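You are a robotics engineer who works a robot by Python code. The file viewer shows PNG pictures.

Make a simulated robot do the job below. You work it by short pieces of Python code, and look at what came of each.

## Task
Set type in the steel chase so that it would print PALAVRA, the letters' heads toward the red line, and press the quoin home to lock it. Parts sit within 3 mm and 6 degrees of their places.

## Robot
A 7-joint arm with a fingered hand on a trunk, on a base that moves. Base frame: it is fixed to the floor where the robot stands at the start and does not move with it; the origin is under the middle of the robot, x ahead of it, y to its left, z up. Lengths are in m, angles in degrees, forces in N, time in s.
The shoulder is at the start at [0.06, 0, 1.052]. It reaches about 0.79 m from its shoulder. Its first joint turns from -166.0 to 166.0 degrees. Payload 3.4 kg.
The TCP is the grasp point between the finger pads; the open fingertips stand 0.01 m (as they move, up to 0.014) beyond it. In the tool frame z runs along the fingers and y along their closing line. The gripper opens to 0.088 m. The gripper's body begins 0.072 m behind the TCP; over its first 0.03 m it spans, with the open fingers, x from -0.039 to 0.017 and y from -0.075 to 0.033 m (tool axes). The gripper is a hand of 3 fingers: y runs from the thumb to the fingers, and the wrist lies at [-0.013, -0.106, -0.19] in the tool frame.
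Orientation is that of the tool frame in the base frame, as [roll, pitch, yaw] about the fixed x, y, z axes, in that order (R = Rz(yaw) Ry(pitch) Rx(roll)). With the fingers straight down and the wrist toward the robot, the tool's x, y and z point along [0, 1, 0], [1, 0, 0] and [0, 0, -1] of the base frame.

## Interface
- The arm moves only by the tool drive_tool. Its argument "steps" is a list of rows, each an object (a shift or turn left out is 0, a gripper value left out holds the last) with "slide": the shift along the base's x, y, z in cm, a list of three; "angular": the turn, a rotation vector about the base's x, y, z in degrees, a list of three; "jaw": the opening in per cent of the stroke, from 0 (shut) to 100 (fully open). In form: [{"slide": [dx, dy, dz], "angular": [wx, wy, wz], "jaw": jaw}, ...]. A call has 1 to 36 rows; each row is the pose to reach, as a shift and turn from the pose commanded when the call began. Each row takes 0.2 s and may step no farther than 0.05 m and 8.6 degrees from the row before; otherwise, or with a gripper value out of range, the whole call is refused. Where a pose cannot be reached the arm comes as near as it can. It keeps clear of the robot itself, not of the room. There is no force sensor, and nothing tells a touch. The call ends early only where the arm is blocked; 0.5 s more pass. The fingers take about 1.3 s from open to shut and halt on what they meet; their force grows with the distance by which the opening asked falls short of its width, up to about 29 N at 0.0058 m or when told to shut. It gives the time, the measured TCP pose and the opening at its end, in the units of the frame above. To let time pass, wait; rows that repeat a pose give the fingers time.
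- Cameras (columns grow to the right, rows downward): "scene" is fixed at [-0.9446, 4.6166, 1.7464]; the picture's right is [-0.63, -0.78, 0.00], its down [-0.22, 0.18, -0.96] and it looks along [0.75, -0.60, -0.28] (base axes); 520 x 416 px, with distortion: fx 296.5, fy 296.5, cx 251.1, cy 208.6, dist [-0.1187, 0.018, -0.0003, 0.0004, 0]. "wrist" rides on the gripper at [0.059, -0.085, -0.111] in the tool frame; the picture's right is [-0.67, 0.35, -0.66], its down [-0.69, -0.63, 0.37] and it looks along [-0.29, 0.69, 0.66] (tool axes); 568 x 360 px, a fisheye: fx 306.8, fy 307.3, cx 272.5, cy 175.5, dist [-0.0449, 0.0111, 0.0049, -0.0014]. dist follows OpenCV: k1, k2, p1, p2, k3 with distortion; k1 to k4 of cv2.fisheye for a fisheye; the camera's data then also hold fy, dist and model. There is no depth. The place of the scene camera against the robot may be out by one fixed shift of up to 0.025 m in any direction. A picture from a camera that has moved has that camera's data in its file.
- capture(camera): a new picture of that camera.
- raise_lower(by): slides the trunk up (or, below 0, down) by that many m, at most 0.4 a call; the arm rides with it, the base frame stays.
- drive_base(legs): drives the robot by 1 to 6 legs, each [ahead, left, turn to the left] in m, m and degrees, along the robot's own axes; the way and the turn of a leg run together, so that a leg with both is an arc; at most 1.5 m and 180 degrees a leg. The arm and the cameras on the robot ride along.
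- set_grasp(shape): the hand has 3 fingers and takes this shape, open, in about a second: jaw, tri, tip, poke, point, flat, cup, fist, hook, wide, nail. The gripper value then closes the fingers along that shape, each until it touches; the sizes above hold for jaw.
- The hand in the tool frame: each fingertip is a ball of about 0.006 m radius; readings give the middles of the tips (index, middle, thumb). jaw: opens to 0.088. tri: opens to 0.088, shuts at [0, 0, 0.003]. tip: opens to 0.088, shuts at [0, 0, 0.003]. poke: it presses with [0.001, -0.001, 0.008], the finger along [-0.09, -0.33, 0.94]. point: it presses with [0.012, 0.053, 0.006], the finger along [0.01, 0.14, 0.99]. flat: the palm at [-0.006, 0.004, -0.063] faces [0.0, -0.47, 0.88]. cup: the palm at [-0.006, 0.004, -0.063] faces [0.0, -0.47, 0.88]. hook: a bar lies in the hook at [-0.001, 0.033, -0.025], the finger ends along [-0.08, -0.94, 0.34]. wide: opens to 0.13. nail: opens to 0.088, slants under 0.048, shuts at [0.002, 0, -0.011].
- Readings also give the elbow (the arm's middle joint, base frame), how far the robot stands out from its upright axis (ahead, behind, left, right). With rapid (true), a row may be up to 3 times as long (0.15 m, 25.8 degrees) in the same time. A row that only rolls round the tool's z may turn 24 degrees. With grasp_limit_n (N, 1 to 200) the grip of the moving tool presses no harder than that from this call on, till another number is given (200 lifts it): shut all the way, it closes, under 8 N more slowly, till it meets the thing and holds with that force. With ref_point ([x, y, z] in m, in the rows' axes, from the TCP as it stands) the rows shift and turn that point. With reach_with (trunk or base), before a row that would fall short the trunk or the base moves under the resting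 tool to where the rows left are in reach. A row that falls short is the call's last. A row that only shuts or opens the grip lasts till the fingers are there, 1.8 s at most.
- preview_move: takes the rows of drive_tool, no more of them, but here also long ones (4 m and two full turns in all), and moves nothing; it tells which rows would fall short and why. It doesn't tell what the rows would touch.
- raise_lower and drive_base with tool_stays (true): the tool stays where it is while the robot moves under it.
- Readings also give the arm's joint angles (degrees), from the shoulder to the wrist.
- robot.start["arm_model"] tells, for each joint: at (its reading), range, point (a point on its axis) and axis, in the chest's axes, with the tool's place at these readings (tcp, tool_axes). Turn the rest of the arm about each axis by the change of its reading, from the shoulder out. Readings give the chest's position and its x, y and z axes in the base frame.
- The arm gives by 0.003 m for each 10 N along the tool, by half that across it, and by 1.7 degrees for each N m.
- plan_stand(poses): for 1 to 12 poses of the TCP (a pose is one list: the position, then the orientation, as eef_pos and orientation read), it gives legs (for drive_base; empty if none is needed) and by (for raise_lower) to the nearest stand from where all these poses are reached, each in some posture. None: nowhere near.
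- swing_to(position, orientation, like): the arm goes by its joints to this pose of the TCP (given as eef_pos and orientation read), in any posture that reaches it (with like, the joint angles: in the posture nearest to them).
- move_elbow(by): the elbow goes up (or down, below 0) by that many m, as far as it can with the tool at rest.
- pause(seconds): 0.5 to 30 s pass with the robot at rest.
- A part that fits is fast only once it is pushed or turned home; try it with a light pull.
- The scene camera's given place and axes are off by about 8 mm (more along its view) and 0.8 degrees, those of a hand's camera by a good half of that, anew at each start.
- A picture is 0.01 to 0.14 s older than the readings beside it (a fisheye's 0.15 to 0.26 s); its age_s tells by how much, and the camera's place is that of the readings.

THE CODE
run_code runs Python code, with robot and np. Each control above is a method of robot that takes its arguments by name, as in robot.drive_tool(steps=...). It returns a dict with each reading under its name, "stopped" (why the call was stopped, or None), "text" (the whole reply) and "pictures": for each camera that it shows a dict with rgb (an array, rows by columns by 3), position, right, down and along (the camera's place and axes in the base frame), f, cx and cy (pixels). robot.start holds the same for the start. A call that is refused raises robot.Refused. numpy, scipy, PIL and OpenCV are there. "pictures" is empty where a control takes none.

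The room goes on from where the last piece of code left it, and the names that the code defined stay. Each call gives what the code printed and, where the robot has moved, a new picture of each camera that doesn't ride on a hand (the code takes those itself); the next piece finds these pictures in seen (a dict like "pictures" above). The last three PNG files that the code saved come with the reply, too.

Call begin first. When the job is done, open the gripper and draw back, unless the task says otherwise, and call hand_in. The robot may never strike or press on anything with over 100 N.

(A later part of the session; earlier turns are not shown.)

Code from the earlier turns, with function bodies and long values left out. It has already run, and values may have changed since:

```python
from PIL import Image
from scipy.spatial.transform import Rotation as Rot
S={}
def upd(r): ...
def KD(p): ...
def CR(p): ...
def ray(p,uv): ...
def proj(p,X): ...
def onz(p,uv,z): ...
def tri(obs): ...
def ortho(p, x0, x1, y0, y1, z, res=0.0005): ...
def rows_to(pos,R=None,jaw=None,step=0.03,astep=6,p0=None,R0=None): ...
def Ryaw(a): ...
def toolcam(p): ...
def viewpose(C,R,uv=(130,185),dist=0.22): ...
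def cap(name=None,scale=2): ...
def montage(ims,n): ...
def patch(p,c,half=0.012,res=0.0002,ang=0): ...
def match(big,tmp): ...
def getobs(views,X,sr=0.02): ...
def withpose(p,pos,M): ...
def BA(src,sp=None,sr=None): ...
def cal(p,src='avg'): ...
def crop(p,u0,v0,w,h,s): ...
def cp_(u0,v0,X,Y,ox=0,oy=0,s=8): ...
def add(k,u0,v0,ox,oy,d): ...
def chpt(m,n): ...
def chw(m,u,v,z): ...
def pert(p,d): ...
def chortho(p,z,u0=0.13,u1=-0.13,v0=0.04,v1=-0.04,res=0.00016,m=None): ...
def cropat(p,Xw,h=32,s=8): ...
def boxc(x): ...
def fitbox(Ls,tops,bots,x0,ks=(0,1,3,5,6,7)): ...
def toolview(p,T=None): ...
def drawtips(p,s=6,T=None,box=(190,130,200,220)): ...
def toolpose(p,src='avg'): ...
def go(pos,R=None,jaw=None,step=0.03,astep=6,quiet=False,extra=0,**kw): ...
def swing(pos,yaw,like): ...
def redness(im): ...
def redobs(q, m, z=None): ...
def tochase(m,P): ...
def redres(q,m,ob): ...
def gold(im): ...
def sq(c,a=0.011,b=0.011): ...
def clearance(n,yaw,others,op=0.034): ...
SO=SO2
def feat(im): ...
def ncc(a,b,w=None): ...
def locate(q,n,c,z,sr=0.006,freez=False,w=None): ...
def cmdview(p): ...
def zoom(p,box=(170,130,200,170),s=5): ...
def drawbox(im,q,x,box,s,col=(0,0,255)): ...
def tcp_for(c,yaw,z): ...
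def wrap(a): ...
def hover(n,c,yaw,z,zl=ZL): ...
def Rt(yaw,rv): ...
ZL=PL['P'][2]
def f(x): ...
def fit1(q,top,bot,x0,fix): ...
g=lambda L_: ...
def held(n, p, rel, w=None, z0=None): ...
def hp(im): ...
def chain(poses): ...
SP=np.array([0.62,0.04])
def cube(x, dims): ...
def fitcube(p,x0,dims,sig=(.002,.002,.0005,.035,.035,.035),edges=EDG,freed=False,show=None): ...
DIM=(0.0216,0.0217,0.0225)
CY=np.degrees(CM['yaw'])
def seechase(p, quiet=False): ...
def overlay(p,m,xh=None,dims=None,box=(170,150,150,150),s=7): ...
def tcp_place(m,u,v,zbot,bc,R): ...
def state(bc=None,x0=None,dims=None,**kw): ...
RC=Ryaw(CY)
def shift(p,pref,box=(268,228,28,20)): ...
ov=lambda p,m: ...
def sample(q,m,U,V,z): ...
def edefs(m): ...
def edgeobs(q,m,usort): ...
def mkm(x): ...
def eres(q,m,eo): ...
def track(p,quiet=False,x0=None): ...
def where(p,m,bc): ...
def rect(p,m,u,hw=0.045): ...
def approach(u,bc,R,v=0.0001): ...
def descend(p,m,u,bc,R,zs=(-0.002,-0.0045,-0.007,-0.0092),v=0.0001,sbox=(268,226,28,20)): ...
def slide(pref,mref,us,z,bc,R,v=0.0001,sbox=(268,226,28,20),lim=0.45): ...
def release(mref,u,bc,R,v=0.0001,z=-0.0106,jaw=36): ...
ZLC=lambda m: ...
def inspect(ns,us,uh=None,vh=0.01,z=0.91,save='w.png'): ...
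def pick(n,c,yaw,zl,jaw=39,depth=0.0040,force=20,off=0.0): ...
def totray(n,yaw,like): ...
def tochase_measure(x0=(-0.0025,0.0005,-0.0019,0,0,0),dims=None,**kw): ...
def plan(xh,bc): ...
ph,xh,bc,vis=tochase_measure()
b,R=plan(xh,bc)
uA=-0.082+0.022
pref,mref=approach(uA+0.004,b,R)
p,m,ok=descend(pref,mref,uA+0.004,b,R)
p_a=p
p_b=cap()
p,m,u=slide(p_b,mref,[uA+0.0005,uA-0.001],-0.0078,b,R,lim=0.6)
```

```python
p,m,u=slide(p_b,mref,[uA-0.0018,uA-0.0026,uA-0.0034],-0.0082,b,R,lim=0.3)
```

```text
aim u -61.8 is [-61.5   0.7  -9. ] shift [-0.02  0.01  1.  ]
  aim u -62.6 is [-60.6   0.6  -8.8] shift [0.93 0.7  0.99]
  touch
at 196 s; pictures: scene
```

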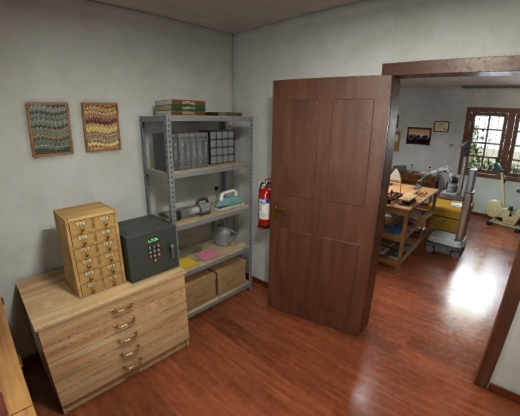

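```python
pr0,pr1=release(mref,uA-0.0015,b,R,z=-0.010)
p,m,out=inspect(['P','A1'],[-0.082,-0.060])
```

```text
release at [-60.7   0.5  -9.5]
   P u,v [-81.3    0.61] turn -0.7 ncc 0.987
   A1 u,v [-59.42   0.51] turn 0.7 ncc 0.981
at 202 s; pictures: scene, w.png
```

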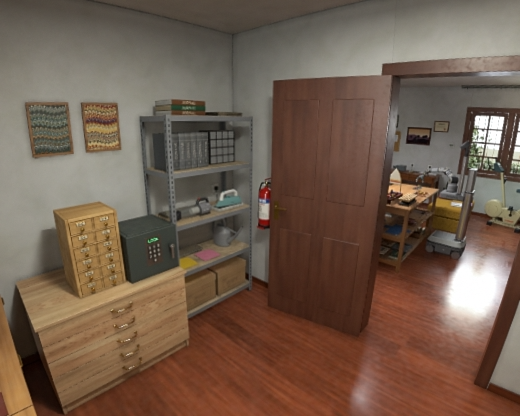

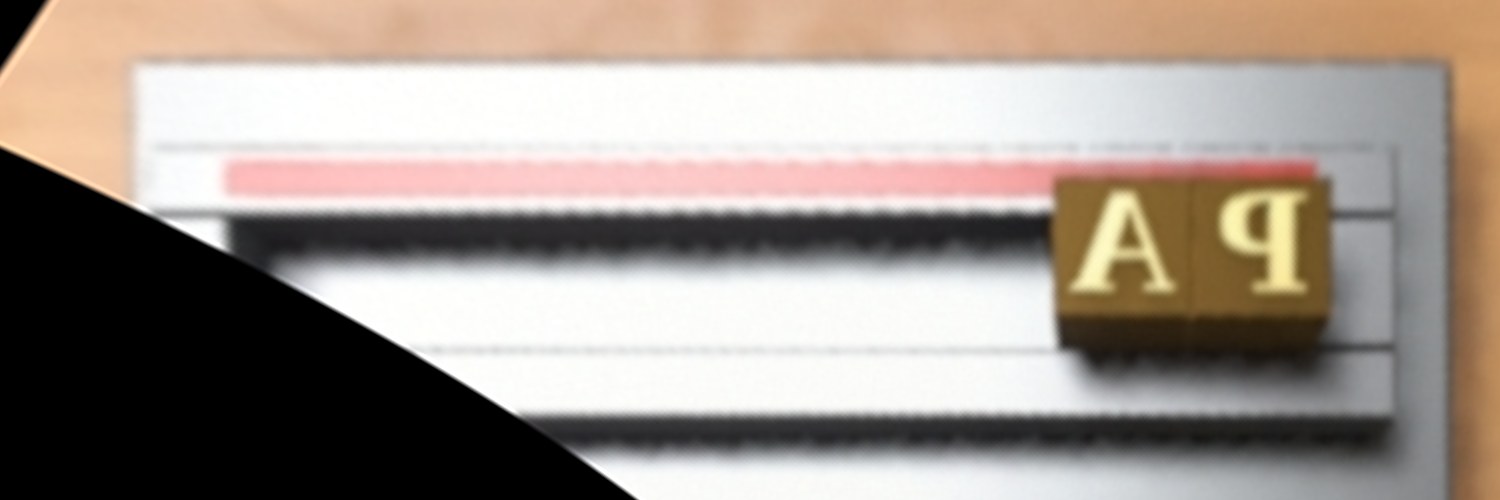

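```python
left=['Y','E','V','L','A2','R','A3','B']
print(clearance('L',35.1,left))
totray('L',35.1,[20,25,30,110,-30,20,0])
pa,pc=pick('L',SO['L'],35.1,ZL,jaw=37)
Image.fromarray(montage([zoom(p,(190,150,140,140),6) for p in (pa,pc)],2)).save('w.png')
```

```text
(np.float64(8.2), 'R')
swung [0.6009, 0.2278, 0.9712] [179.6, 0.1, 125.2] [49.5, 2.3, 68.6, 124.4, 13.8, 18.5, -22.6] None
  hover d [-1.2  0.2 -0.5] 0.928
at [0.6004, 0.2265, 0.8466] err [ 0.7  0.4 -1. ] [-0.  -0.3  0.4] grip 0.0332 q [1, 21, 20, 129, -13, -5, -1]
  low d [-1.8 -0.1 -0.6] 0.943
  held L tool mm [-0.5 -1.5 -4. ] rel 179.4 ncc 0.943
at [0.6009, 0.2274, 0.895] err [1.2 1.3 0.4] [-0.4  0.1  0.2] grip 0.0145 q [16, 14, 36, 128, -13, 4, 0]
   [[0.004, 0.0125, 0.0029], [-0.0102, 0.0133, 0.0033], [0.0005, -0.0165, 0.0019]]
at 215 s; pictures: scene, w.png
```

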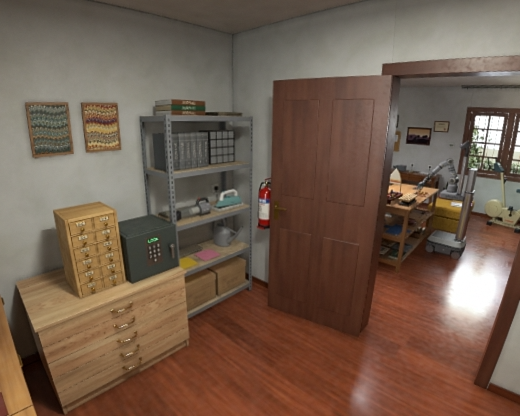

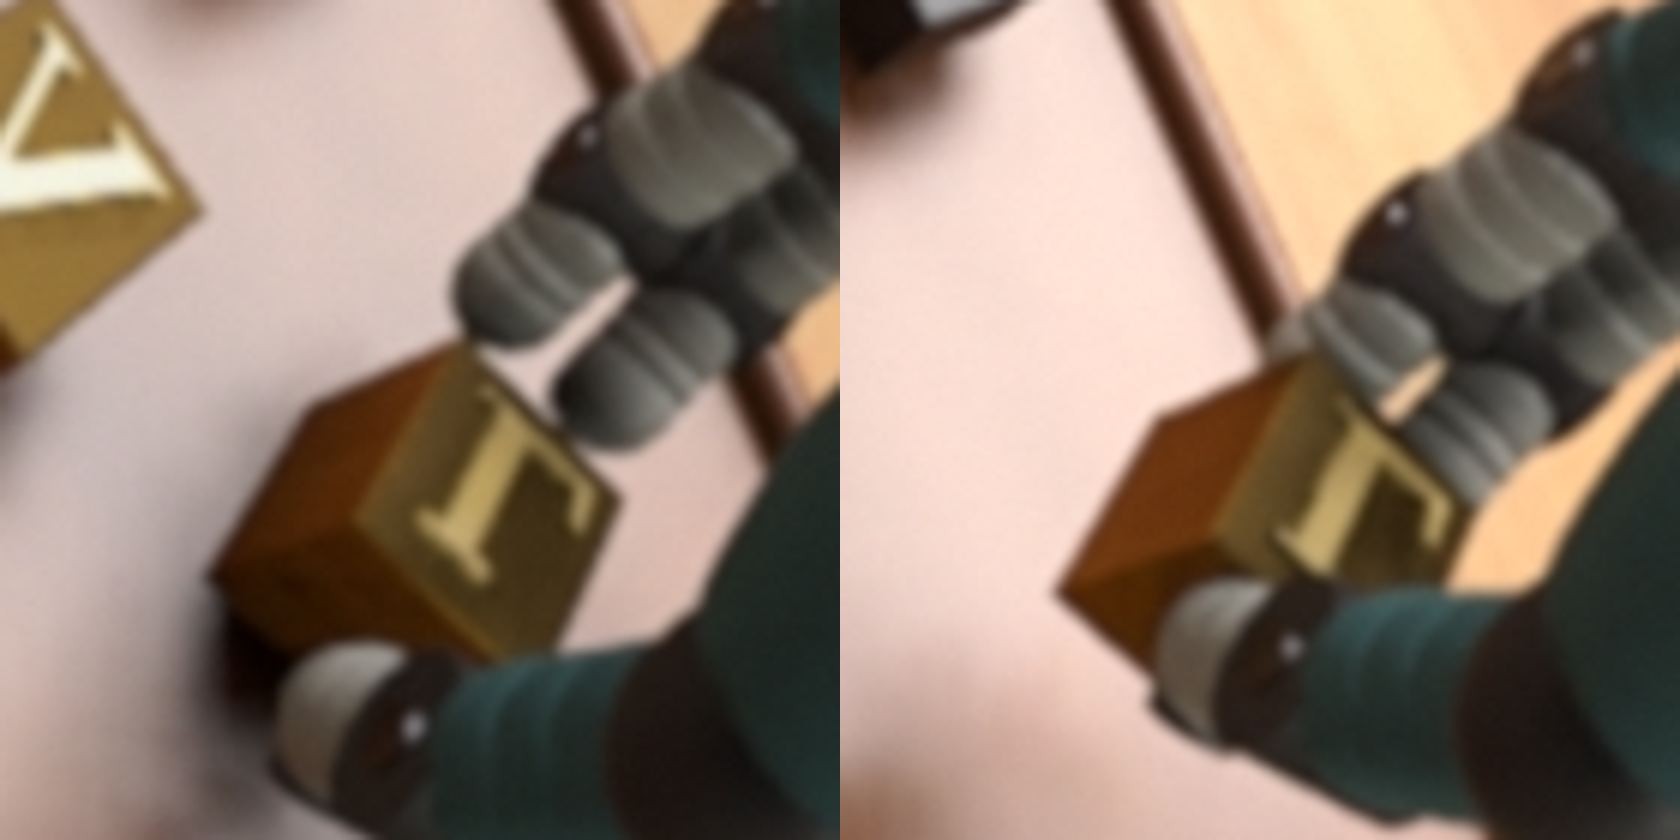

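```python
def setdown(n,rel,yaw):
    go([S['cp'][0],S['cp'][1],0.905],quiet=True)
    y0=np.degrees(np.arctan2(S['cR'][1,1],S['cR'][0,1]))
    go([0.62,0.04,0.905],Ryaw((y0+yaw)/2),step=0.025,quiet=True)
    go(tcp_for(SP,yaw,0.88),Ryaw(yaw),quiet=True)
    go(tcp_for(SP,yaw,0.848),step=0.012,quiet=True)
    go(tcp_for(SP,yaw,0.8407),step=0.003,extra=2)
    go(S['cp'],jaw=42,extra=3,quiet=True); p=cap(); t,r_=held(n,p,rel,z0=S['cp'][2]-0.8455)
    c=S['cp']+S['cR']@t
    go(S['cp']+[0,0,0.012],step=0.006,quiet=True); go(S['cp']+[0,0,0.045],step=0.015,quiet=True)
    return np.array([c[0],c[1],wrap(yaw+r_)]),p
def turn_to(n,c,ys):
    cs=[]
    for y in ys:
        go(tcp_for(c,y,0.90)+Ryaw(y)@np.array([-0.02,-0.0,0]),Ryaw(y),extra=2,quiet=True); p=cap()
        c2,_,s=locate(cal(p),n,c,0.8455); cs.append(c2); print('  ',round(y),np.round(c2,4),round(s,3))
    return np.mean(cs,0)
c,p=setdown('L',180,-86); print(c)
c=turn_to('L',c,[-20,40,c[2]])
pa,pc=pick('L',c,c[2],0.8455)
Image.fromarray(montage([zoom(q_,(190,150,140,140),4) for q_ in (p,pa,pc)],3)).save('w.png')
```

```text
at [0.6215, 0.042, 0.8413] err [0.  1.9 0.6] [-0.1 -0.2  0.1] grip 0.0145 q [-29, 33, -19, 111, -33, 52, 128]
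  held L tool mm [-0.7 -2.6 -4.8] rel -178.5 ncc 0.979
[6.20589565e-01 4.26932817e-02 9.55351955e+01]
   -20 [6.19800e-01 4.27000e-02 9.59727e+01] 0.992
   40 [6.19900e-01 4.22000e-02 9.66034e+01] 0.981
   96 [6.20400e-01 4.23000e-02 9.61587e+01] 0.987
  hover d [ 0.7 -0.4 -0.9] 0.969
at [0.6177, 0.042, 0.8416] err [-1.2 -0.   0.1] [0.1 0.  0.1] grip 0.0333 q [68, 63, 67, 102, -24, 56, -90]
  low d [ 1.   0.9 -0.5] 0.968
  held L tool mm [-2.6  0.8 -4. ] rel -0.5 ncc 0.968
at [0.6179, 0.0423, 0.8881] err [-1.   0.3 -0.4] [-0. -0. -0.] grip 0.0148 q [70, 59, 72, 102, -20, 61, -88]
   [[0.0073, 0.0134, 0.0039], [-0.0074, 0.0143, 0.0033], [0.0013, -0.0143, 0.0019]]
at 243 s; pictures: scene, w.png
```

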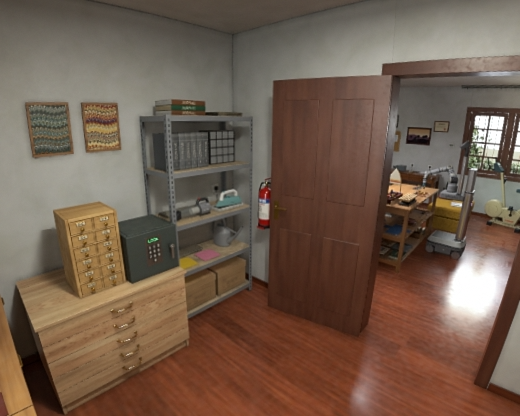

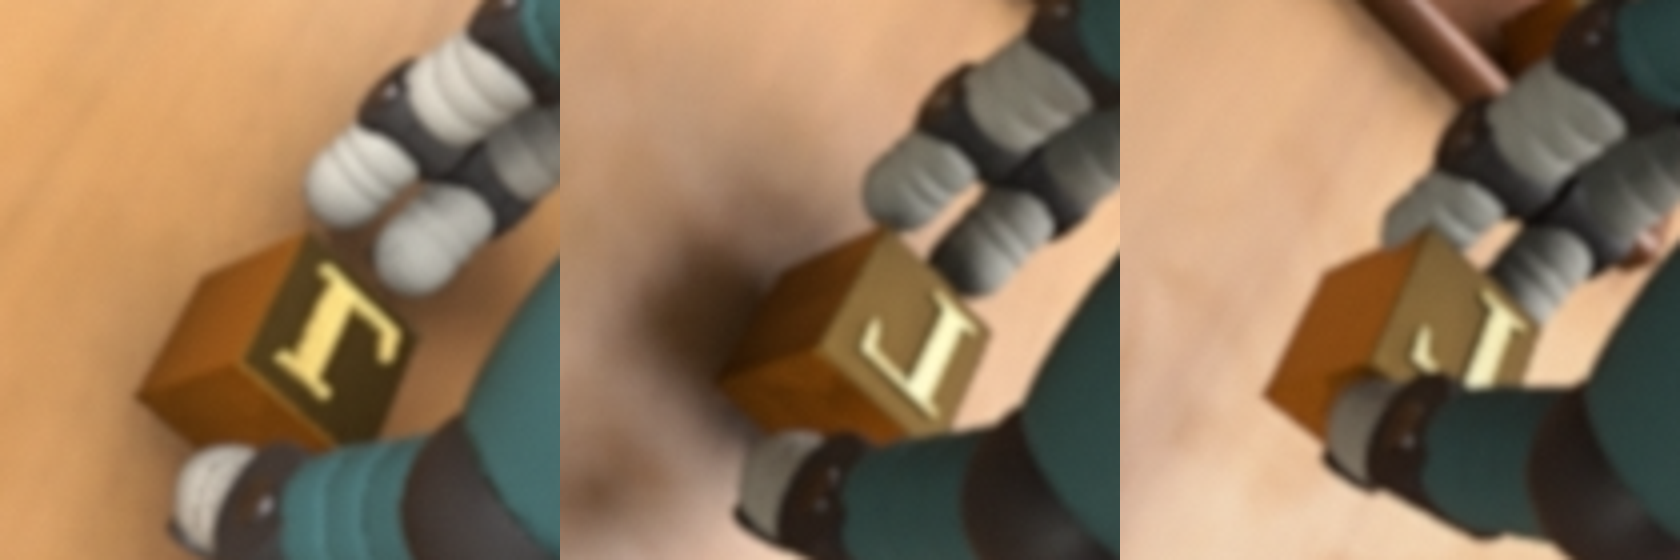

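```python
ph,xh,bc,vis=tochase_measure(); b,R=plan(xh,bc)
uL=-0.082+2*0.022
pref,mref=approach(uL+0.004,b,R)
Image.fromarray(vis).save('a.png'); Image.fromarray(rect(pref,mref,uL+0.004)).save('w.png')
```

```text
at [0.6588, -0.1483, 0.8755] err [ 0.3  1.7 -1. ] [ 0.2 -0.1  0.1] grip 0.0132 q [81, 36, 50, 113, -5, 14, -40]
  cube top [-3.6 -1.1 -1.6] rot [0.9 5.5 5.9] bottom [-1.4 -1.4 20.8] n 78 rms 0.37 
  at [-34.5   0.2   6.1] [ 0.54  0.01 -0.25 -1.11]
at [0.7764, -0.1533, 0.8661] err [0.5 0.  1.1] [-0.2 -0.2 -0. ] grip 0.0143 q [57, 53, 38, 79, -10, 26, -36]
  at [-34.1   0.    0.8] [ 0.63  0.1  -0.27 -0.86]
at 255 s; pictures: scene, a.png, w.png
```

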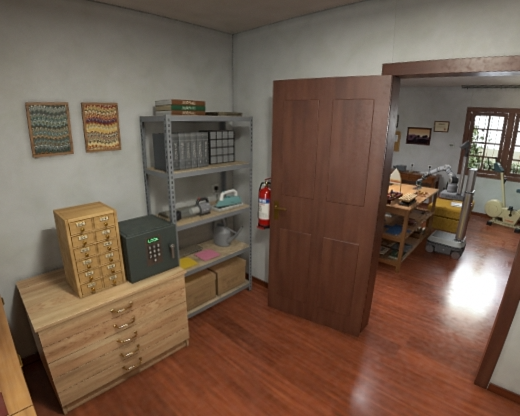

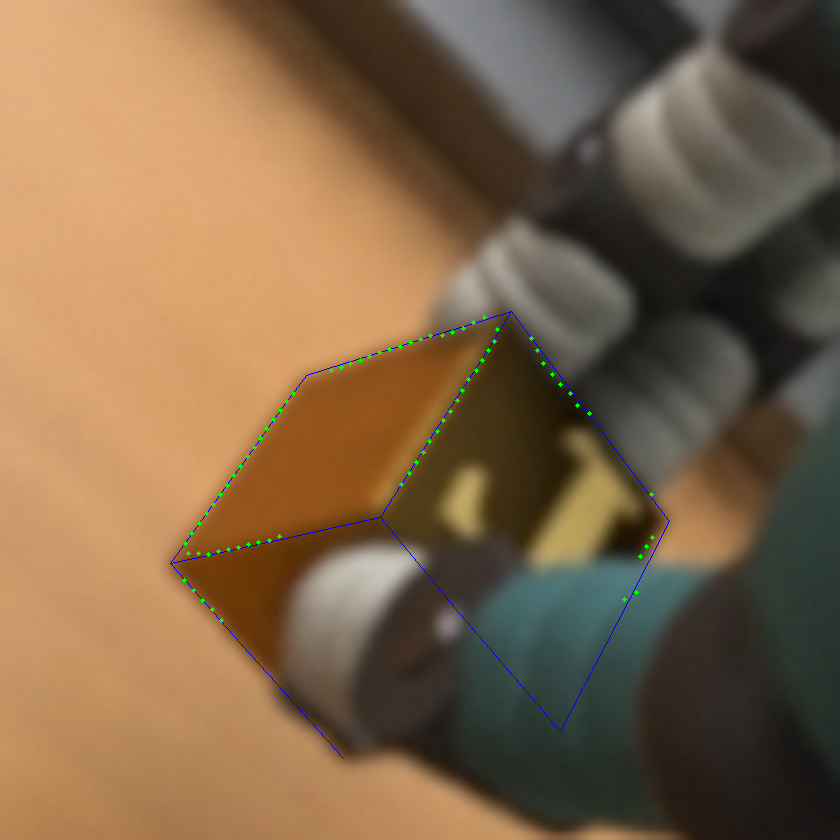

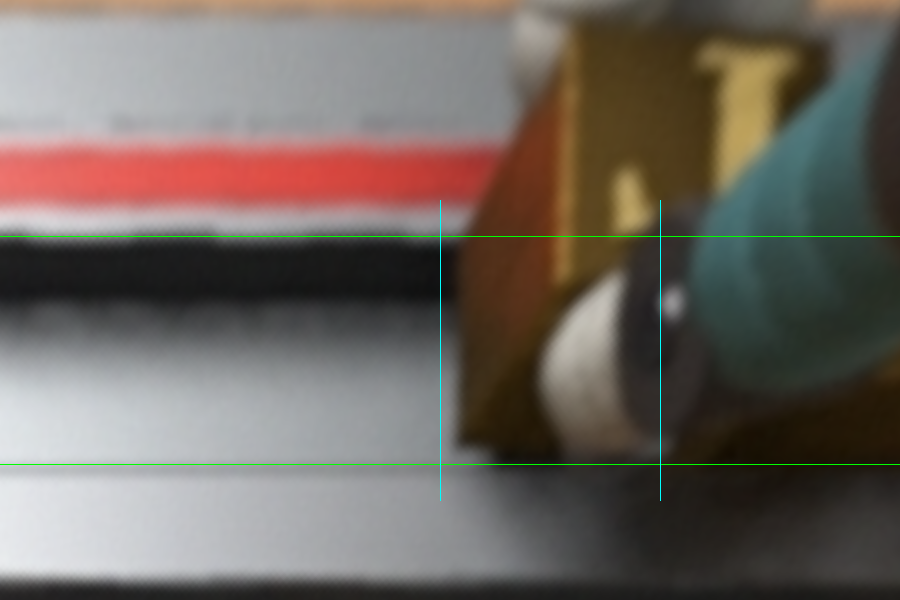

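```python
def regrip(n,force=14,tx=-0.0012):
    go(S['cp']+[0,0,0.025],step=0.008,quiet=True)
    go([0.6585,-0.15,0.885],RC,step=0.02,quiet=True)
    go([0.6585,-0.15,0.85],step=0.012,quiet=True)
    go([0.6585,-0.15,0.8415],step=0.003,extra=2,quiet=True)
    go(S['cp'],jaw=42,extra=3,quiet=True); pa=cap(); t,rel=held(n,pa,0,z0=-0.004)
    c=S['cp']+S['cR']@t; y=CY+rel
    go(np.array([c[0],c[1],0.8417])-Ryaw(y)@np.array([tx,0,0]),Ryaw(y),step=0.003,extra=2,quiet=True)
    pa=cap(); t,rel=held(n,pa,0,z0=-0.0038)
    go(S['cp'],jaw=0,extra=3,grasp_limit_n=force,quiet=True); print(S['r']['fingertips'],S['r']['grip_width'])
    go(S['cp']+[0,0,0.035],step=0.008,extra=2); print(S['r']['fingertips'])
    p=cap(); xh,bc,vis=fitcube(p,(-0.002,0.0005,-0.0019,0,0,0),DIM); return pa,p,xh,bc,vis
pa,ph,xh,bc,vis=regrip('L')
Image.fromarray(montage([zoom(pa,(200,165,120,120),7),vis],2)).save('w.png')
```

```text
held L tool mm [-4.8 -1.4 -4. ] rel 2.4 ncc 0.961
  held L tool mm [-1.8  1.  -3.8] rel 0.2 ncc 0.967
[[0.0068, 0.0131, 0.003], [-0.0085, 0.0139, 0.0044], [0.0003, -0.0157, 0.0023]] 0.0157
at [0.6579, -0.1536, 0.8767] err [0.4 0.2 0. ] [ 0.  -0.1 -0. ] grip 0.0154 q [82, 37, 51, 111, -4, 16, -44]
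[[0.0059, 0.0131, 0.0044], [-0.0085, 0.0139, 0.0044], [0.0003, -0.0157, 0.0023]]
  cube top [-2.6 -0.1 -1.8] rot [ 1.6  2.5 -0.8] bottom [-1.7 -0.7 20.7] n 76 rms 0.28
at 267 s; pictures: scene, w.png
```

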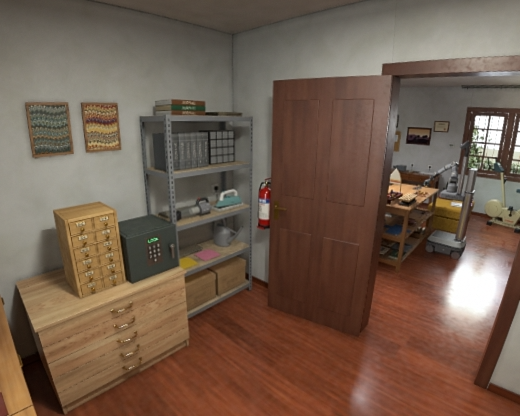

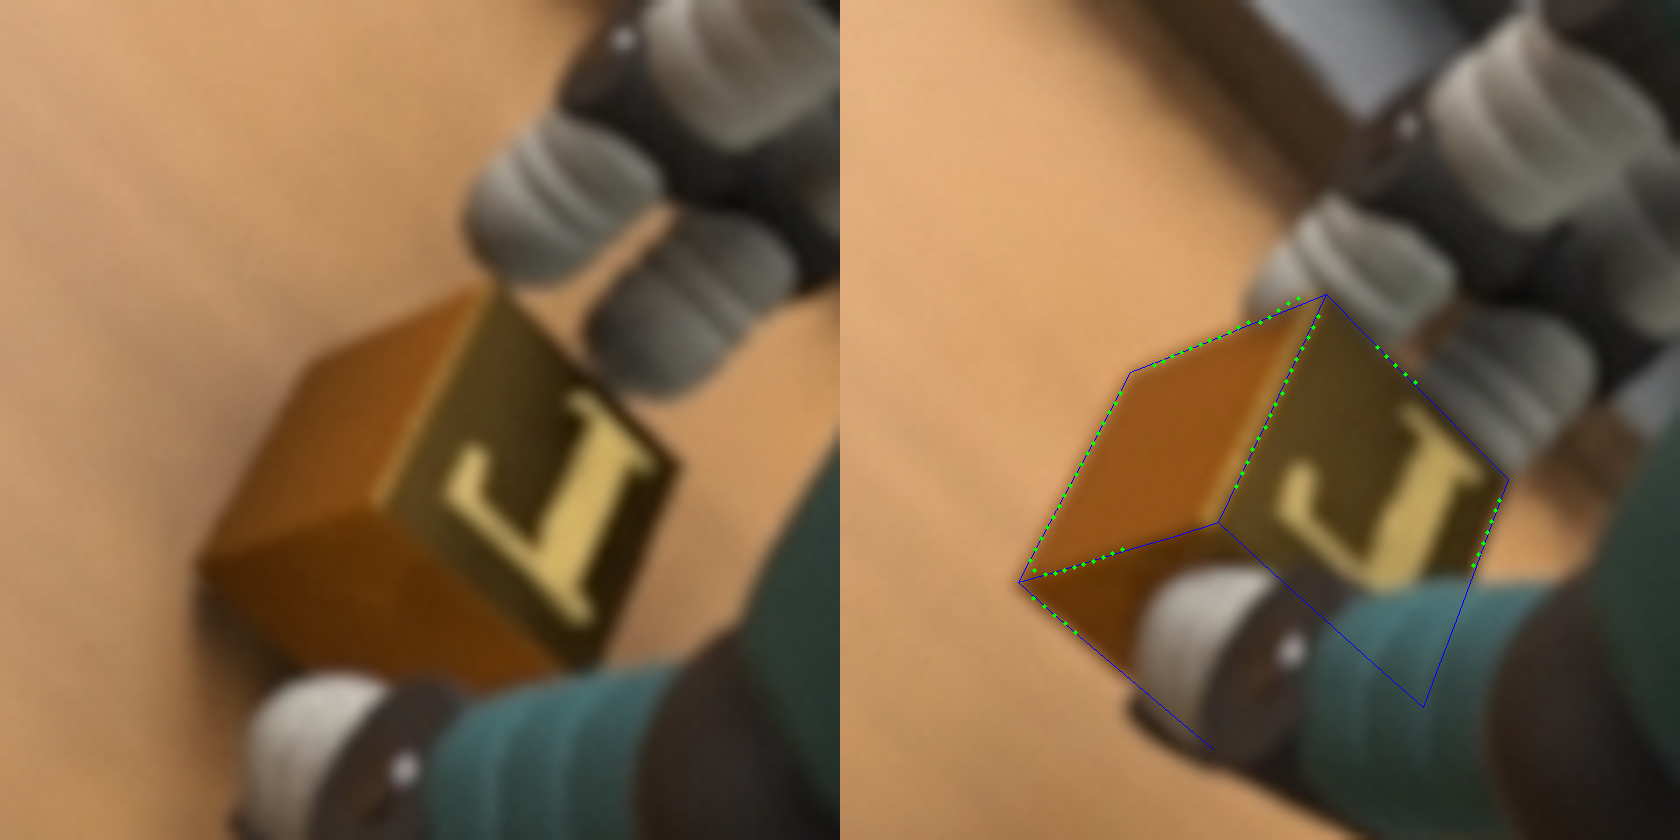

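```python
SB=(262,222,36,24)
def insert(ph,b,R,u):
    pref,mref=approach(u+0.004,b,R)
    sh=shift(pref,ph,SB); print('  shift since measured',sh)
    im0=rect(pref,mref,u+0.004)
    if np.abs(sh[:2]).max()>1.0: Image.fromarray(im0).save('w.png'); raise RuntimeError('moved in hand')
    p,m,ok=descend(pref,mref,u+0.004,b,R,zs=(-0.002,-0.0045,-0.0078),sbox=SB)
    if ok:
        p0=p
        for uu in u+np.array([0.0015,0.0003,-0.0007,-0.0015,-0.0023]):
            go(tcp_place(mref,uu,0.0001,mref['zt']-0.008,b,R),step=0.002,extra=2,quiet=True)
            p=cap(); m=track(p,True,mref['dx']); sh=shift(p,p0,SB); w=where(p,m,b)
            print('  aim u',round(uu*1000,1),'is',np.round(w*1000,1),'shift',sh)
    Image.fromarray(montage([im0[:599,:899],rect(p,m,u)[:599,:899]],2)).save('w.png')
    return mref,ok
b,R=plan(xh,bc)
mref,ok=insert(ph,b,R,uL)
```

```text
at [-33.8  -0.4   6.1] [-0.23  0.73 -0.41 -1.08]
at [0.7761, -0.154, 0.8654] err [ 0.  -0.1  0.6] [ 0.  -0.2  0.3] grip 0.0161 q [55, 51, 36, 81, -12, 23, -30]
  at [-34.7   0.3   0.8] [ 0.44  0.56 -0.45 -0.89]
  shift since measured [0.9  1.04 0.97]
Traceback (most recent call last):
  File "code62", line 18, in <module>
    mref,ok=insert(ph,b,R,uL)
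            ~~~~~~^^^^^^^^^^^
  File "code62", line 7, in insert
    if np.abs(sh[:2]).max()>1.0: Image.fromarray(im0).save('w.png'); raise RuntimeError('moved in hand')
                                                                     ^^^^^^^^^^^^^^^^^^^^^^^^^^^^^^^^^^^
RuntimeError: moved in hand
at 272 s; pictures: scene, w.png
```

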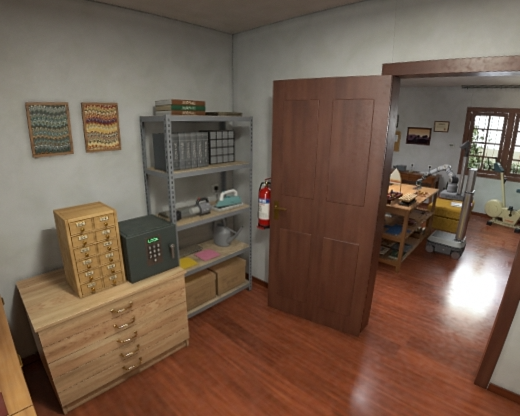

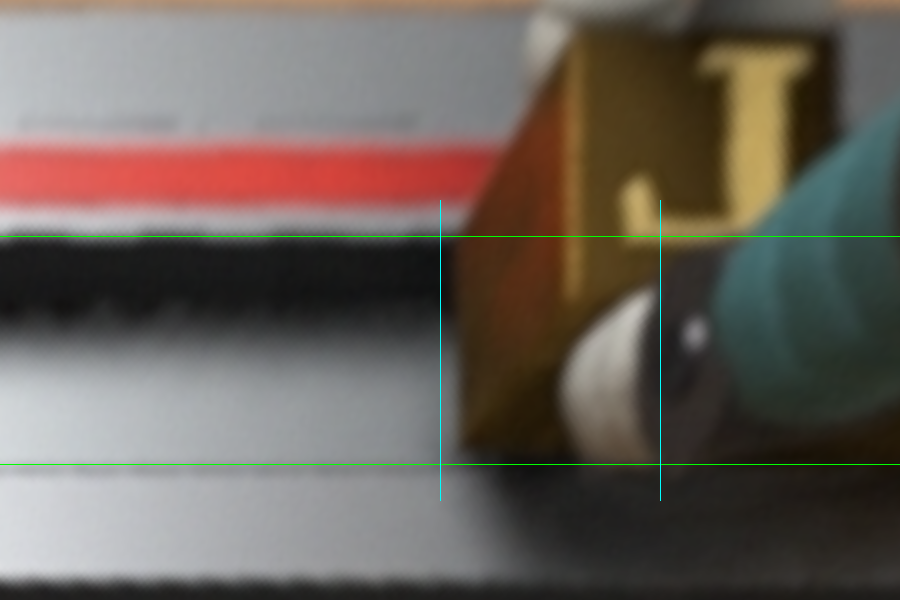

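```python
def insert2(b,R,u,sb=SB):
    p=cap(); m=track(p,True)
    go(tcp_place(m,u+0.004,0.0001,m['zt']+0.001,b,R),R,extra=2,quiet=True)
    pref=cap(); mref=track(pref,True); print('  at',np.round(where(pref,mref,b)*1000,1))
    im0=rect(pref,mref,u+0.004)
    p,m,ok=descend(pref,mref,u+0.004,b,R,zs=(-0.002,-0.0045,-0.0078),sbox=sb)
    if ok:
        p0=p
        for uu in u+np.array([0.0015,0.0003,-0.0007,-0.0015,-0.0023]):
            go(tcp_place(mref,uu,0.0001,mref['zt']-0.008,b,R),step=0.002,extra=2,quiet=True)
            p=cap(); m=track(p,True,mref['dx']); sh=shift(p,p0,sb); w=where(p,m,b)
            print('  aim u',round(uu*1000,1),'is',np.round(w*1000,1),'shift',sh)
    Image.fromarray(montage([im0[:599,:899],rect(p,m,u)[:599,:899]],2)).save('w.png')
    return mref,ok
b=b+[-0.0008,0,0]; R=Rot.from_rotvec([0,0,-0.8],degrees=True).as_matrix()@R
mref,ok=insert2(b,R,uL)
```

```text
at [-34.3   0.    0.4]
  aim -2.0 is [-33.3   0.6  -2.1] shift [ 0.2  -0.12  0.99] eef err [ 1.3 -0.2  0.2]
  aim -4.5 is [-33.    0.3  -4.3] shift [ 0.37 -0.18  0.96] eef err [-0.  -1.2 -0.3]
  aim -7.8 is [-33.2   0.5  -7.5] shift [0.37 0.13 0.95] eef err [1.4 0.5 0.5]
  aim u -36.5 is [-34.7   0.7  -8.8] shift [0.05 0.03 1.  ]
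  aim u -37.7 is [-36.3   0.6  -8.8] shift [0.05 0.07 0.99]
  aim u -38.7 is [-37.8   0.6  -9.3] shift [-0.84 -0.57  0.98]
  aim u -39.5 is [-38.8   0.5  -8.7] shift [-0.68 -0.72  0.99]
  aim u -40.3 is [-38.9   0.8  -8.4] shift [-0.64 -1.22  0.98]
at 279 s; pictures: scene, w.png
```

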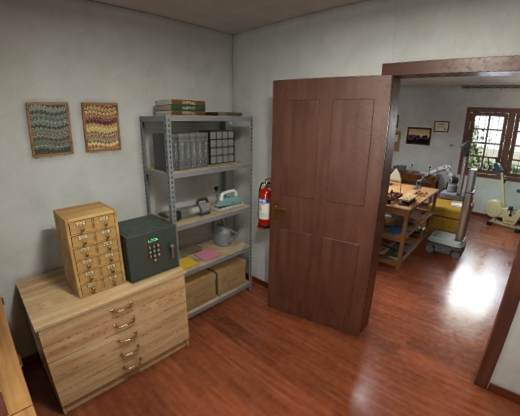

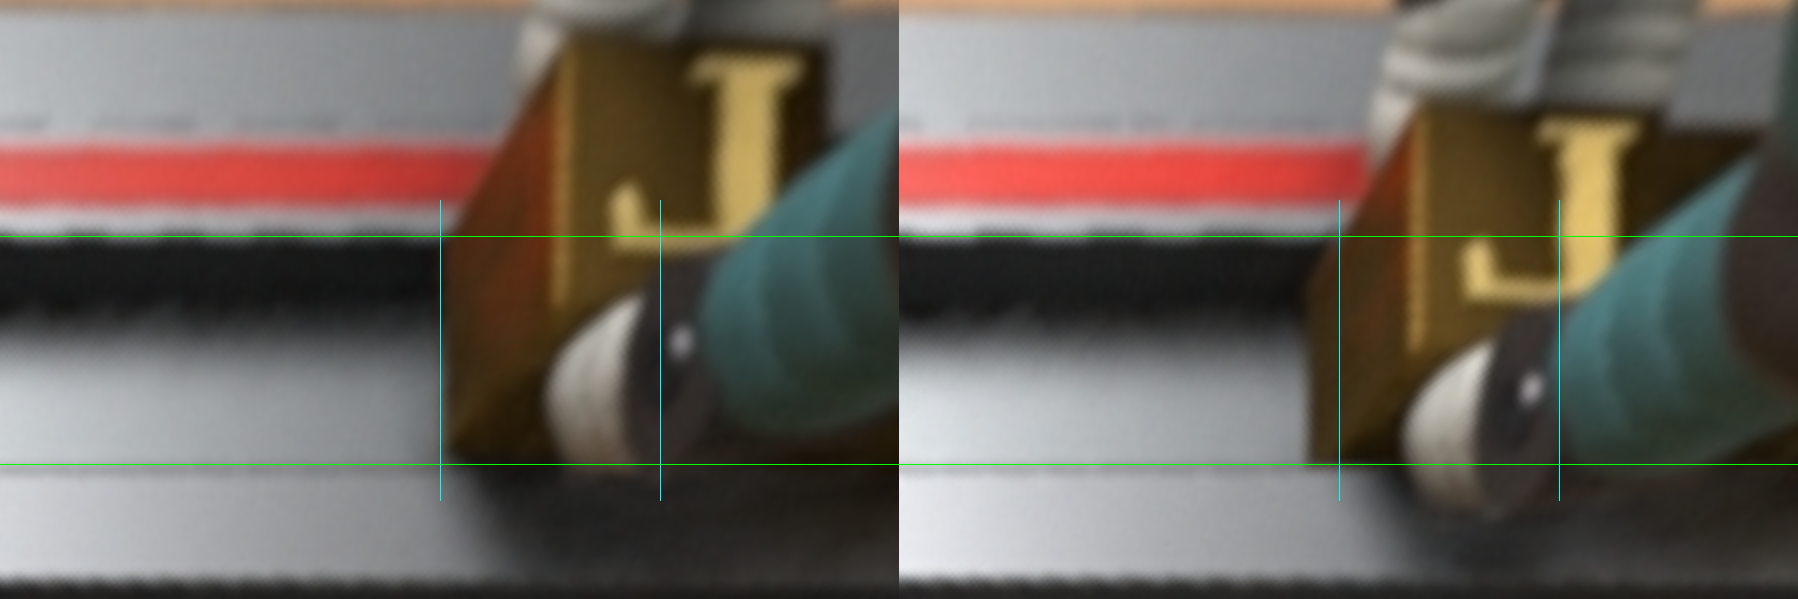

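```python
pr0,pr1=release(mref,uL-0.0015,b,R,z=-0.010)
p,m,out=inspect(['P','A1','L'],[-0.082,-0.060,-0.038])
left=['Y','E','V','A2','R','A3','B']
for n in ('A2','A3','V','R'): print(n,[(round(y),clearance(n,y,left)) for y in [(SO[n][2]+90*k+180)%360-180 for k in range(4)] if abs(y)<100])
```

```text
release at [-39.    0.8  -9.4]
   P u,v [-81.21   0.76] turn -0.9 ncc 0.988
   A1 u,v [-59.27   0.68] turn 0.5 ncc 0.98
   L u,v [-36.57   0.86] turn 0.3 ncc 0.977
A2 [(-30, (np.float64(6.5), 'R')), (60, (np.float64(27.5), 'R'))]
A3 [(-43, (np.float64(9.0), 'R')), (47, (np.float64(15.9), 'R'))]
V [(23, (np.float64(9.5), 'E')), (-67, (np.float64(-3.5), 'E'))]
R [(14, (np.float64(4.5), 'A2')), (-76, (np.float64(17.2), 'A2'))]
at 286 s; pictures: scene, w.png
```

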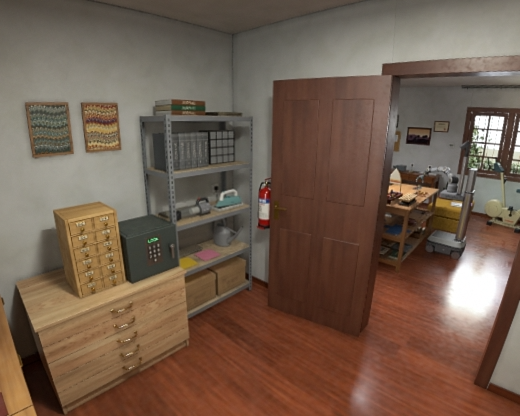

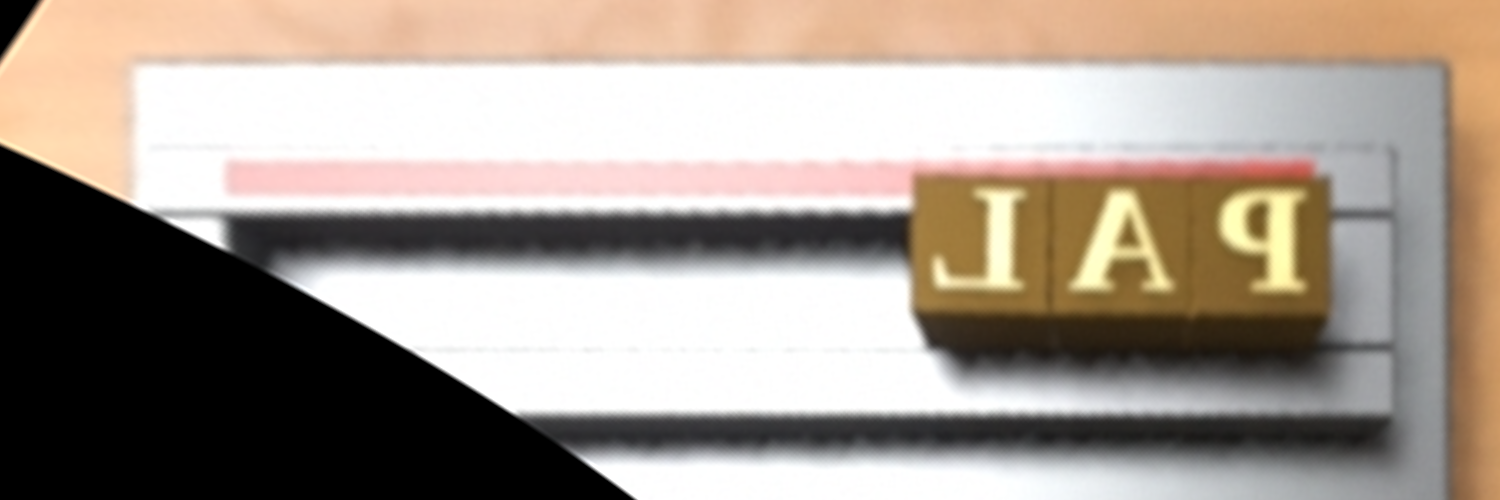

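```python
def tcp_for(c,yaw,z): return np.array([c[0],c[1],z])+Ryaw(yaw)@np.array([0.0012,0,0])
totray('A2',-30.2,[-15,15,0,110,-35,35,80])
pa,pc=pick('A2',SO['A2'],-30.2,ZL,jaw=37,force=14)
Image.fromarray(montage([zoom(q_,(190,150,140,140),5) for q_ in (pa,pc)],2)).save('a.png')
assert 0.012<S['r']['grip_width']<0.023
c,p=setdown('A2',-90,60); print(c)
c=turn_to('A2',c,[20,c[2]])
pa,pc=pick('A2',c,c[2],0.8455,force=14)
Image.fromarray(montage([zoom(q_,(190,150,140,140),4) for q_ in (p,pa,pc)],3)).save('w.png')
```

```text
swung [0.6331, 0.1719, 0.9706] [-179.9, 0.2, 59.8] [-22.7, 9.1, 3.6, 114.3, -46.5, 48.2, 91.8] None
  hover d [-1.2  1.3 -0.4] 0.982
at [0.633, 0.1721, 0.8475] err [ 0.4  1.  -0.1] [-0.2  0.2 -0. ] grip 0.0337 q [-31, 26, -6, 118, -63, 34, 116]
  low d [ 0.1 -0.5 -0.1] 0.979
  held A2 tool mm [-1.6  0.4 -4. ] rel -90.3 ncc 0.979
at [0.632, 0.1715, 0.8942] err [-0.6  0.4 -0.4] [-0.2  0.2 -0. ] grip 0.0166 q [-29, 18, -4, 118, -56, 39, 106]
   [[0.0043, 0.014, 0.0033], [-0.0099, 0.0129, 0.0027], [0.0006, -0.0161, 0.0019]]
at [0.619, 0.0416, 0.8417] err [0. 1. 1.] [-0.  -0.2 -0.2] grip 0.0154 q [72, 46, 60, 119, -5, 25, -75]
  held A2 tool mm [-1.7 -2.5 -4.8] rel -93.4 ncc 0.923
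[  0.6191358    0.03758126 -33.39000076]
   20 [  0.6196   0.038  -33.4189] 0.98
   -33 [  0.6195   0.0386 -34.3538] 0.982
  hover d [-0.9  2.   0.7] 0.973
at [0.6204, 0.0418, 0.842] err [0.6 1.5 0.5] [-0.2 -0.1 -0.2] grip 0.0336 q [-60, 32, -56, 132, -32, 6, 85]
  low d [-0.8  0.3  0.8] 0.969
  held A2 tool mm [-1.5 -0.8 -4. ] rel 0.8 ncc 0.969
at [0.619, 0.0422, 0.8892] err [-0.8  1.9  0.7] [-0.1 -0.  -0.2] grip 0.0156 q [-67, 21, -64, 132, -35, 15, 81]
   [[0.0045, 0.0124, 0.0031], [-0.0086, 0.0134, 0.004], [-0.0006, -0.0168, 0.0027]]
at 327 s; pictures: scene, a.png, w.png
```

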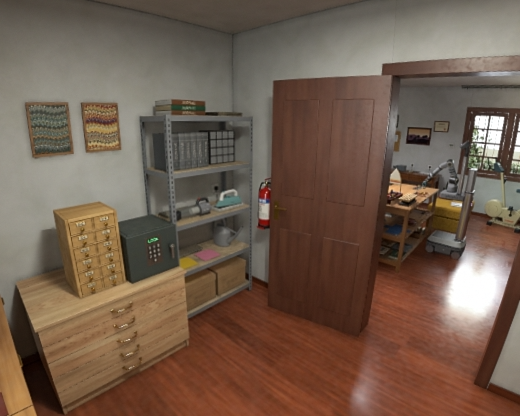

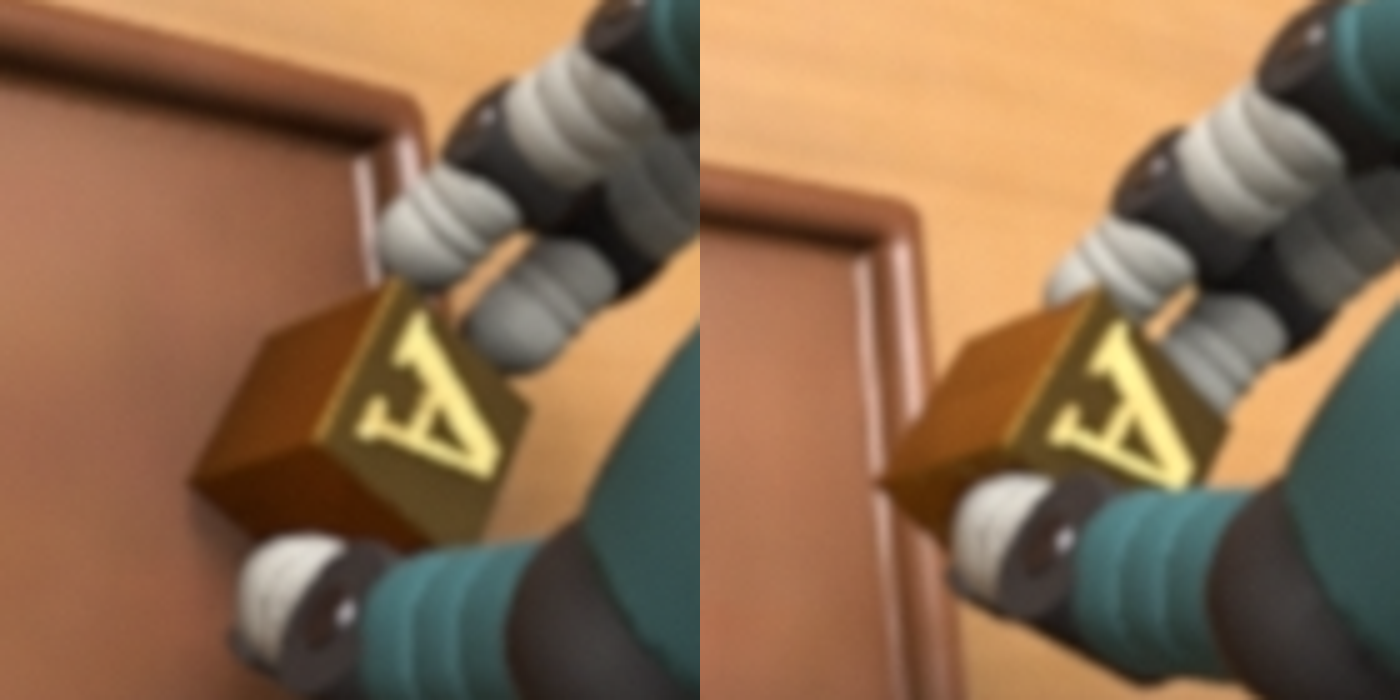

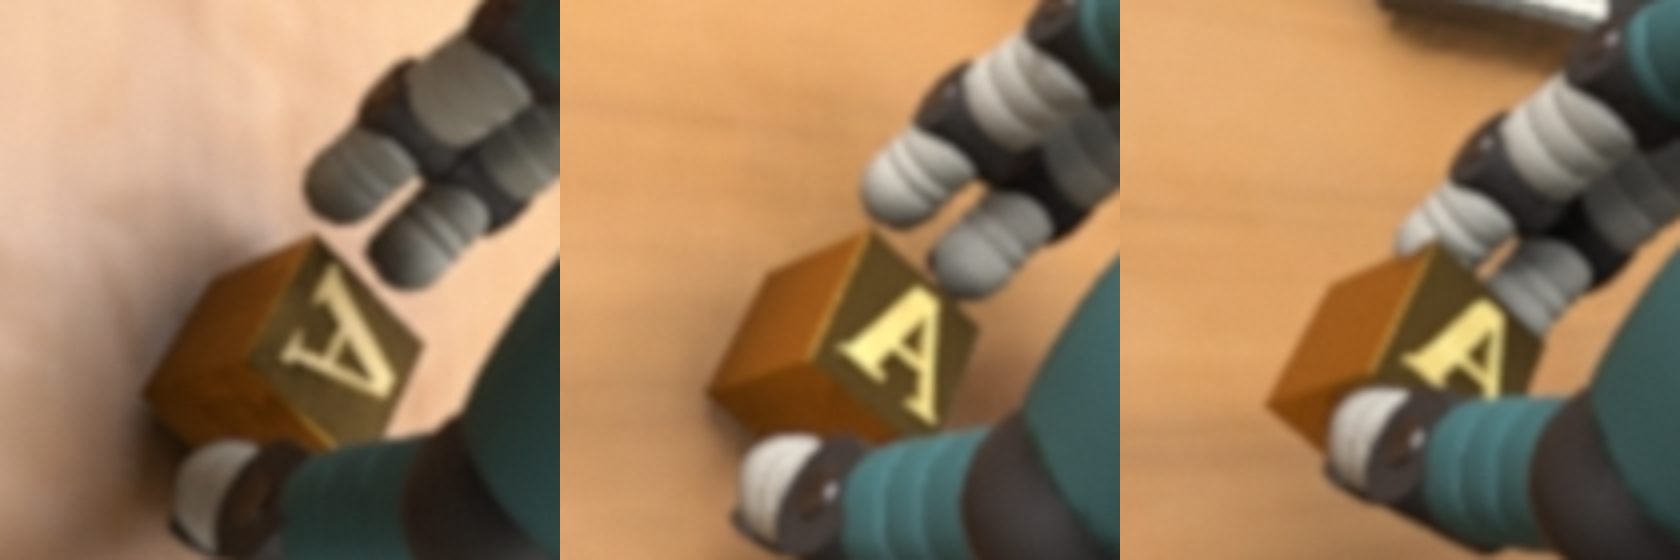

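```python
def prep(n,u):
    ph,xh,bc,vis=tochase_measure()
    if abs(np.degrees(xh[3])-0.9)>2.5 or abs(np.degrees(xh[4])-1.5)>2.5 or abs(np.degrees(xh[5]))>2.5:
        print('  REGRIP'); pa,ph,xh,bc,vis=regrip(n)
    b,R=plan(xh,bc)
    pref,mref=approach(u+0.004,b,R); print('  shift since measured',shift(pref,ph,SB),S['r']['fingertips'])
    Image.fromarray(vis).save('a.png'); Image.fromarray(rect(pref,mref,u+0.004)).save('w.png')
    return b,R
u4=-0.082+3*0.022
b,R=prep('A2',u4)
```

```text
at [0.6589, -0.1506, 0.876] err [ 0.4 -0.6 -0.5] [0.1 0.  0.1] grip 0.0156 q [76, 33, 43, 112, 11, 15, -54]
  cube top [-3.9 -1.1 -1.5] rot [ 1.4  1.7 -1. ] bottom [-3.2 -1.6 21. ] n 83 rms 0.32 
  at [-12.2   0.8   6.4] [ 0.24 -0.63 -0.5  -1.43]
at [0.7748, -0.1315, 0.8647] err [ 1.8 -1.4 -0.1] [0.1 0.1 0.3] grip 0.0156 q [47, 46, 26, 85, 5, 20, -38]
  at [-12.2   0.7   0.1] [ 0.42 -1.18 -0.54 -0.54]
  shift since measured [-0.    0.09  0.99] [[0.0045, 0.0124, 0.0031], [-0.0086, 0.0134, 0.004], [-0.0006, -0.0168, 0.0027]]
at 337 s; pictures: scene, a.png, w.png
```

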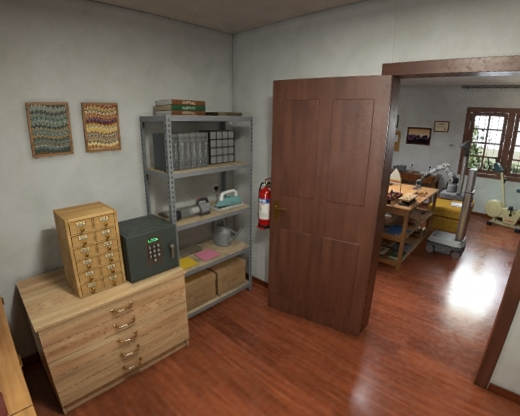

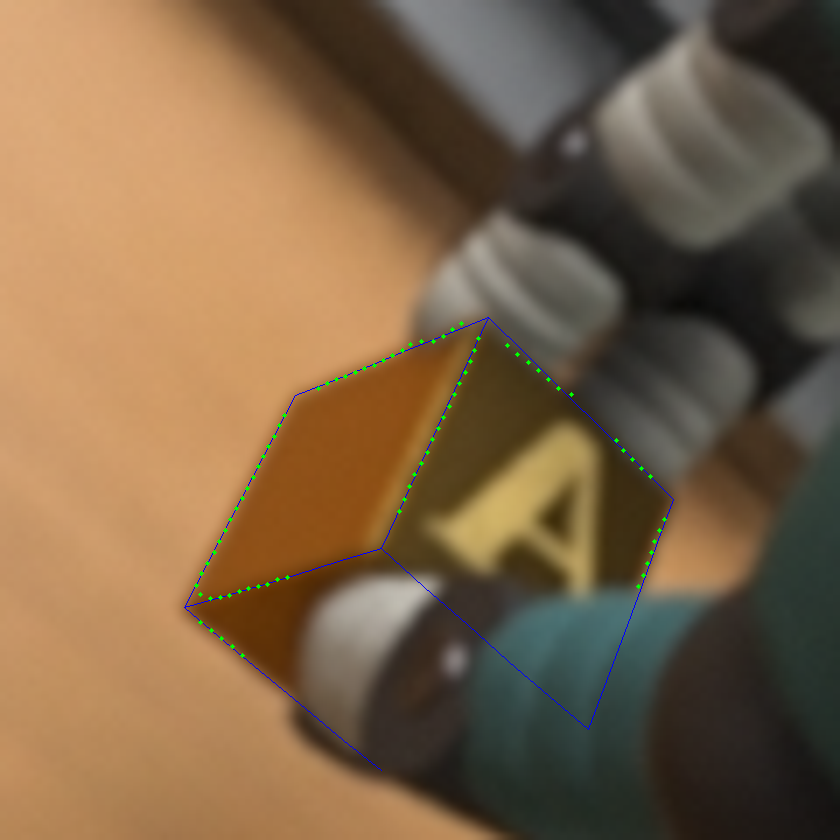

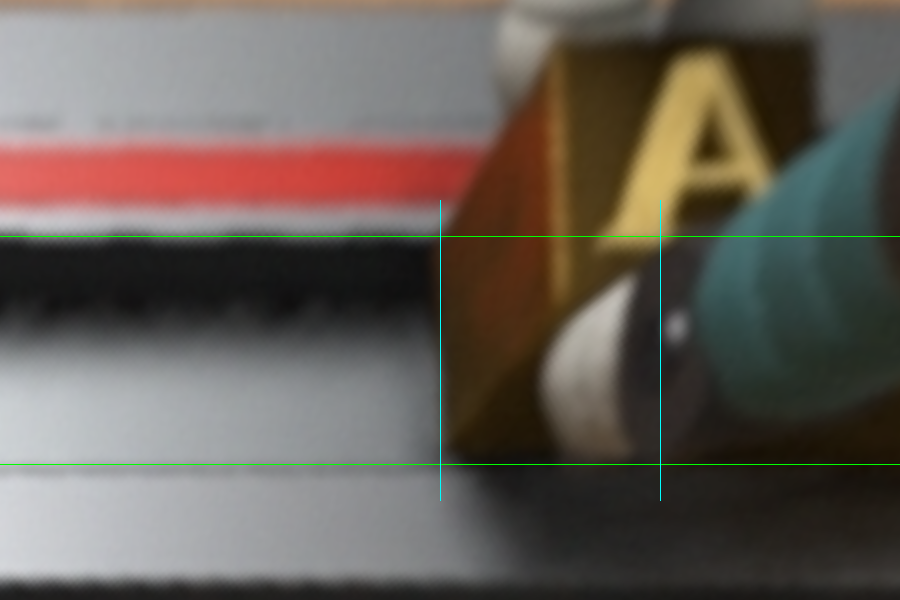

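```python
def insert2(b,R,u,sb=SB,v=0.0003):
    p=cap(); m=track(p,True)
    go(tcp_place(m,u+0.004,v,m['zt']+0.0005,b,R),R,extra=2,quiet=True)
    pref=cap(); mref=track(pref,True); print('  at',np.round(where(pref,mref,b)*1000,1))
    im0=rect(pref,mref,u+0.004)
    p,m,ok=descend(pref,mref,u+0.004,b,R,zs=(-0.002,-0.0045,-0.0078),sbox=sb,v=v)
    if ok:
        p0=p
        for uu in u+np.array([0.0015,0.0,-0.001,-0.002,-0.003]):
            go(tcp_place(mref,uu,v,mref['zt']-0.008,b,R),step=0.002,extra=2,quiet=True)
            p=cap(); m=track(p,True,mref['dx']); sh=shift(p,p0,sb); w=where(p,m,b)
            print('  aim u',round(uu*1000,1),'is',np.round(w*1000,1),'shift',sh)
    Image.fromarray(montage([im0[:599,:899],rect(p,m,u)[:599,:899]],2)).save('w.png')
    return mref,ok
R=Rot.from_rotvec([0,0,-0.7],degrees=True).as_matrix()@R
mref,ok=insert2(b,R,u4,v=0.0005)
```

```text
at [-11.2   0.   -0.2]
  aim -2.0 is [-12.5   0.5  -1.7] shift [ 0.08 -0.07  1.  ] eef err [ 1.5  0.5 -0.5]
  aim -4.5 is [-12.5   0.6  -3.6] shift [-0.26 -0.22  0.99] eef err [ 1.3 -0.5  1.3]
  aim -7.8 is [-12.3   0.5  -7.6] shift [0.09 0.44 0.97] eef err [1.5 0.6 0.9]
  aim u -14.5 is [-13.8   0.7  -7.6] shift [0.03 0.01 1.  ]
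  aim u -16.0 is [-15.2   0.4  -8.1] shift [ 0.03 -0.01  0.99]
  aim u -17.0 is [-15.9   0.4  -7.8] shift [-0.09 -0.1   0.99]
  aim u -18.0 is [-16.4  -0.   -7.7] shift [-0.32 -0.57  0.99]
  aim u -19.0 is [-16.6   0.4  -7.7] shift [-0.75 -0.75  0.99]
at 344 s; pictures: scene, w.png
```

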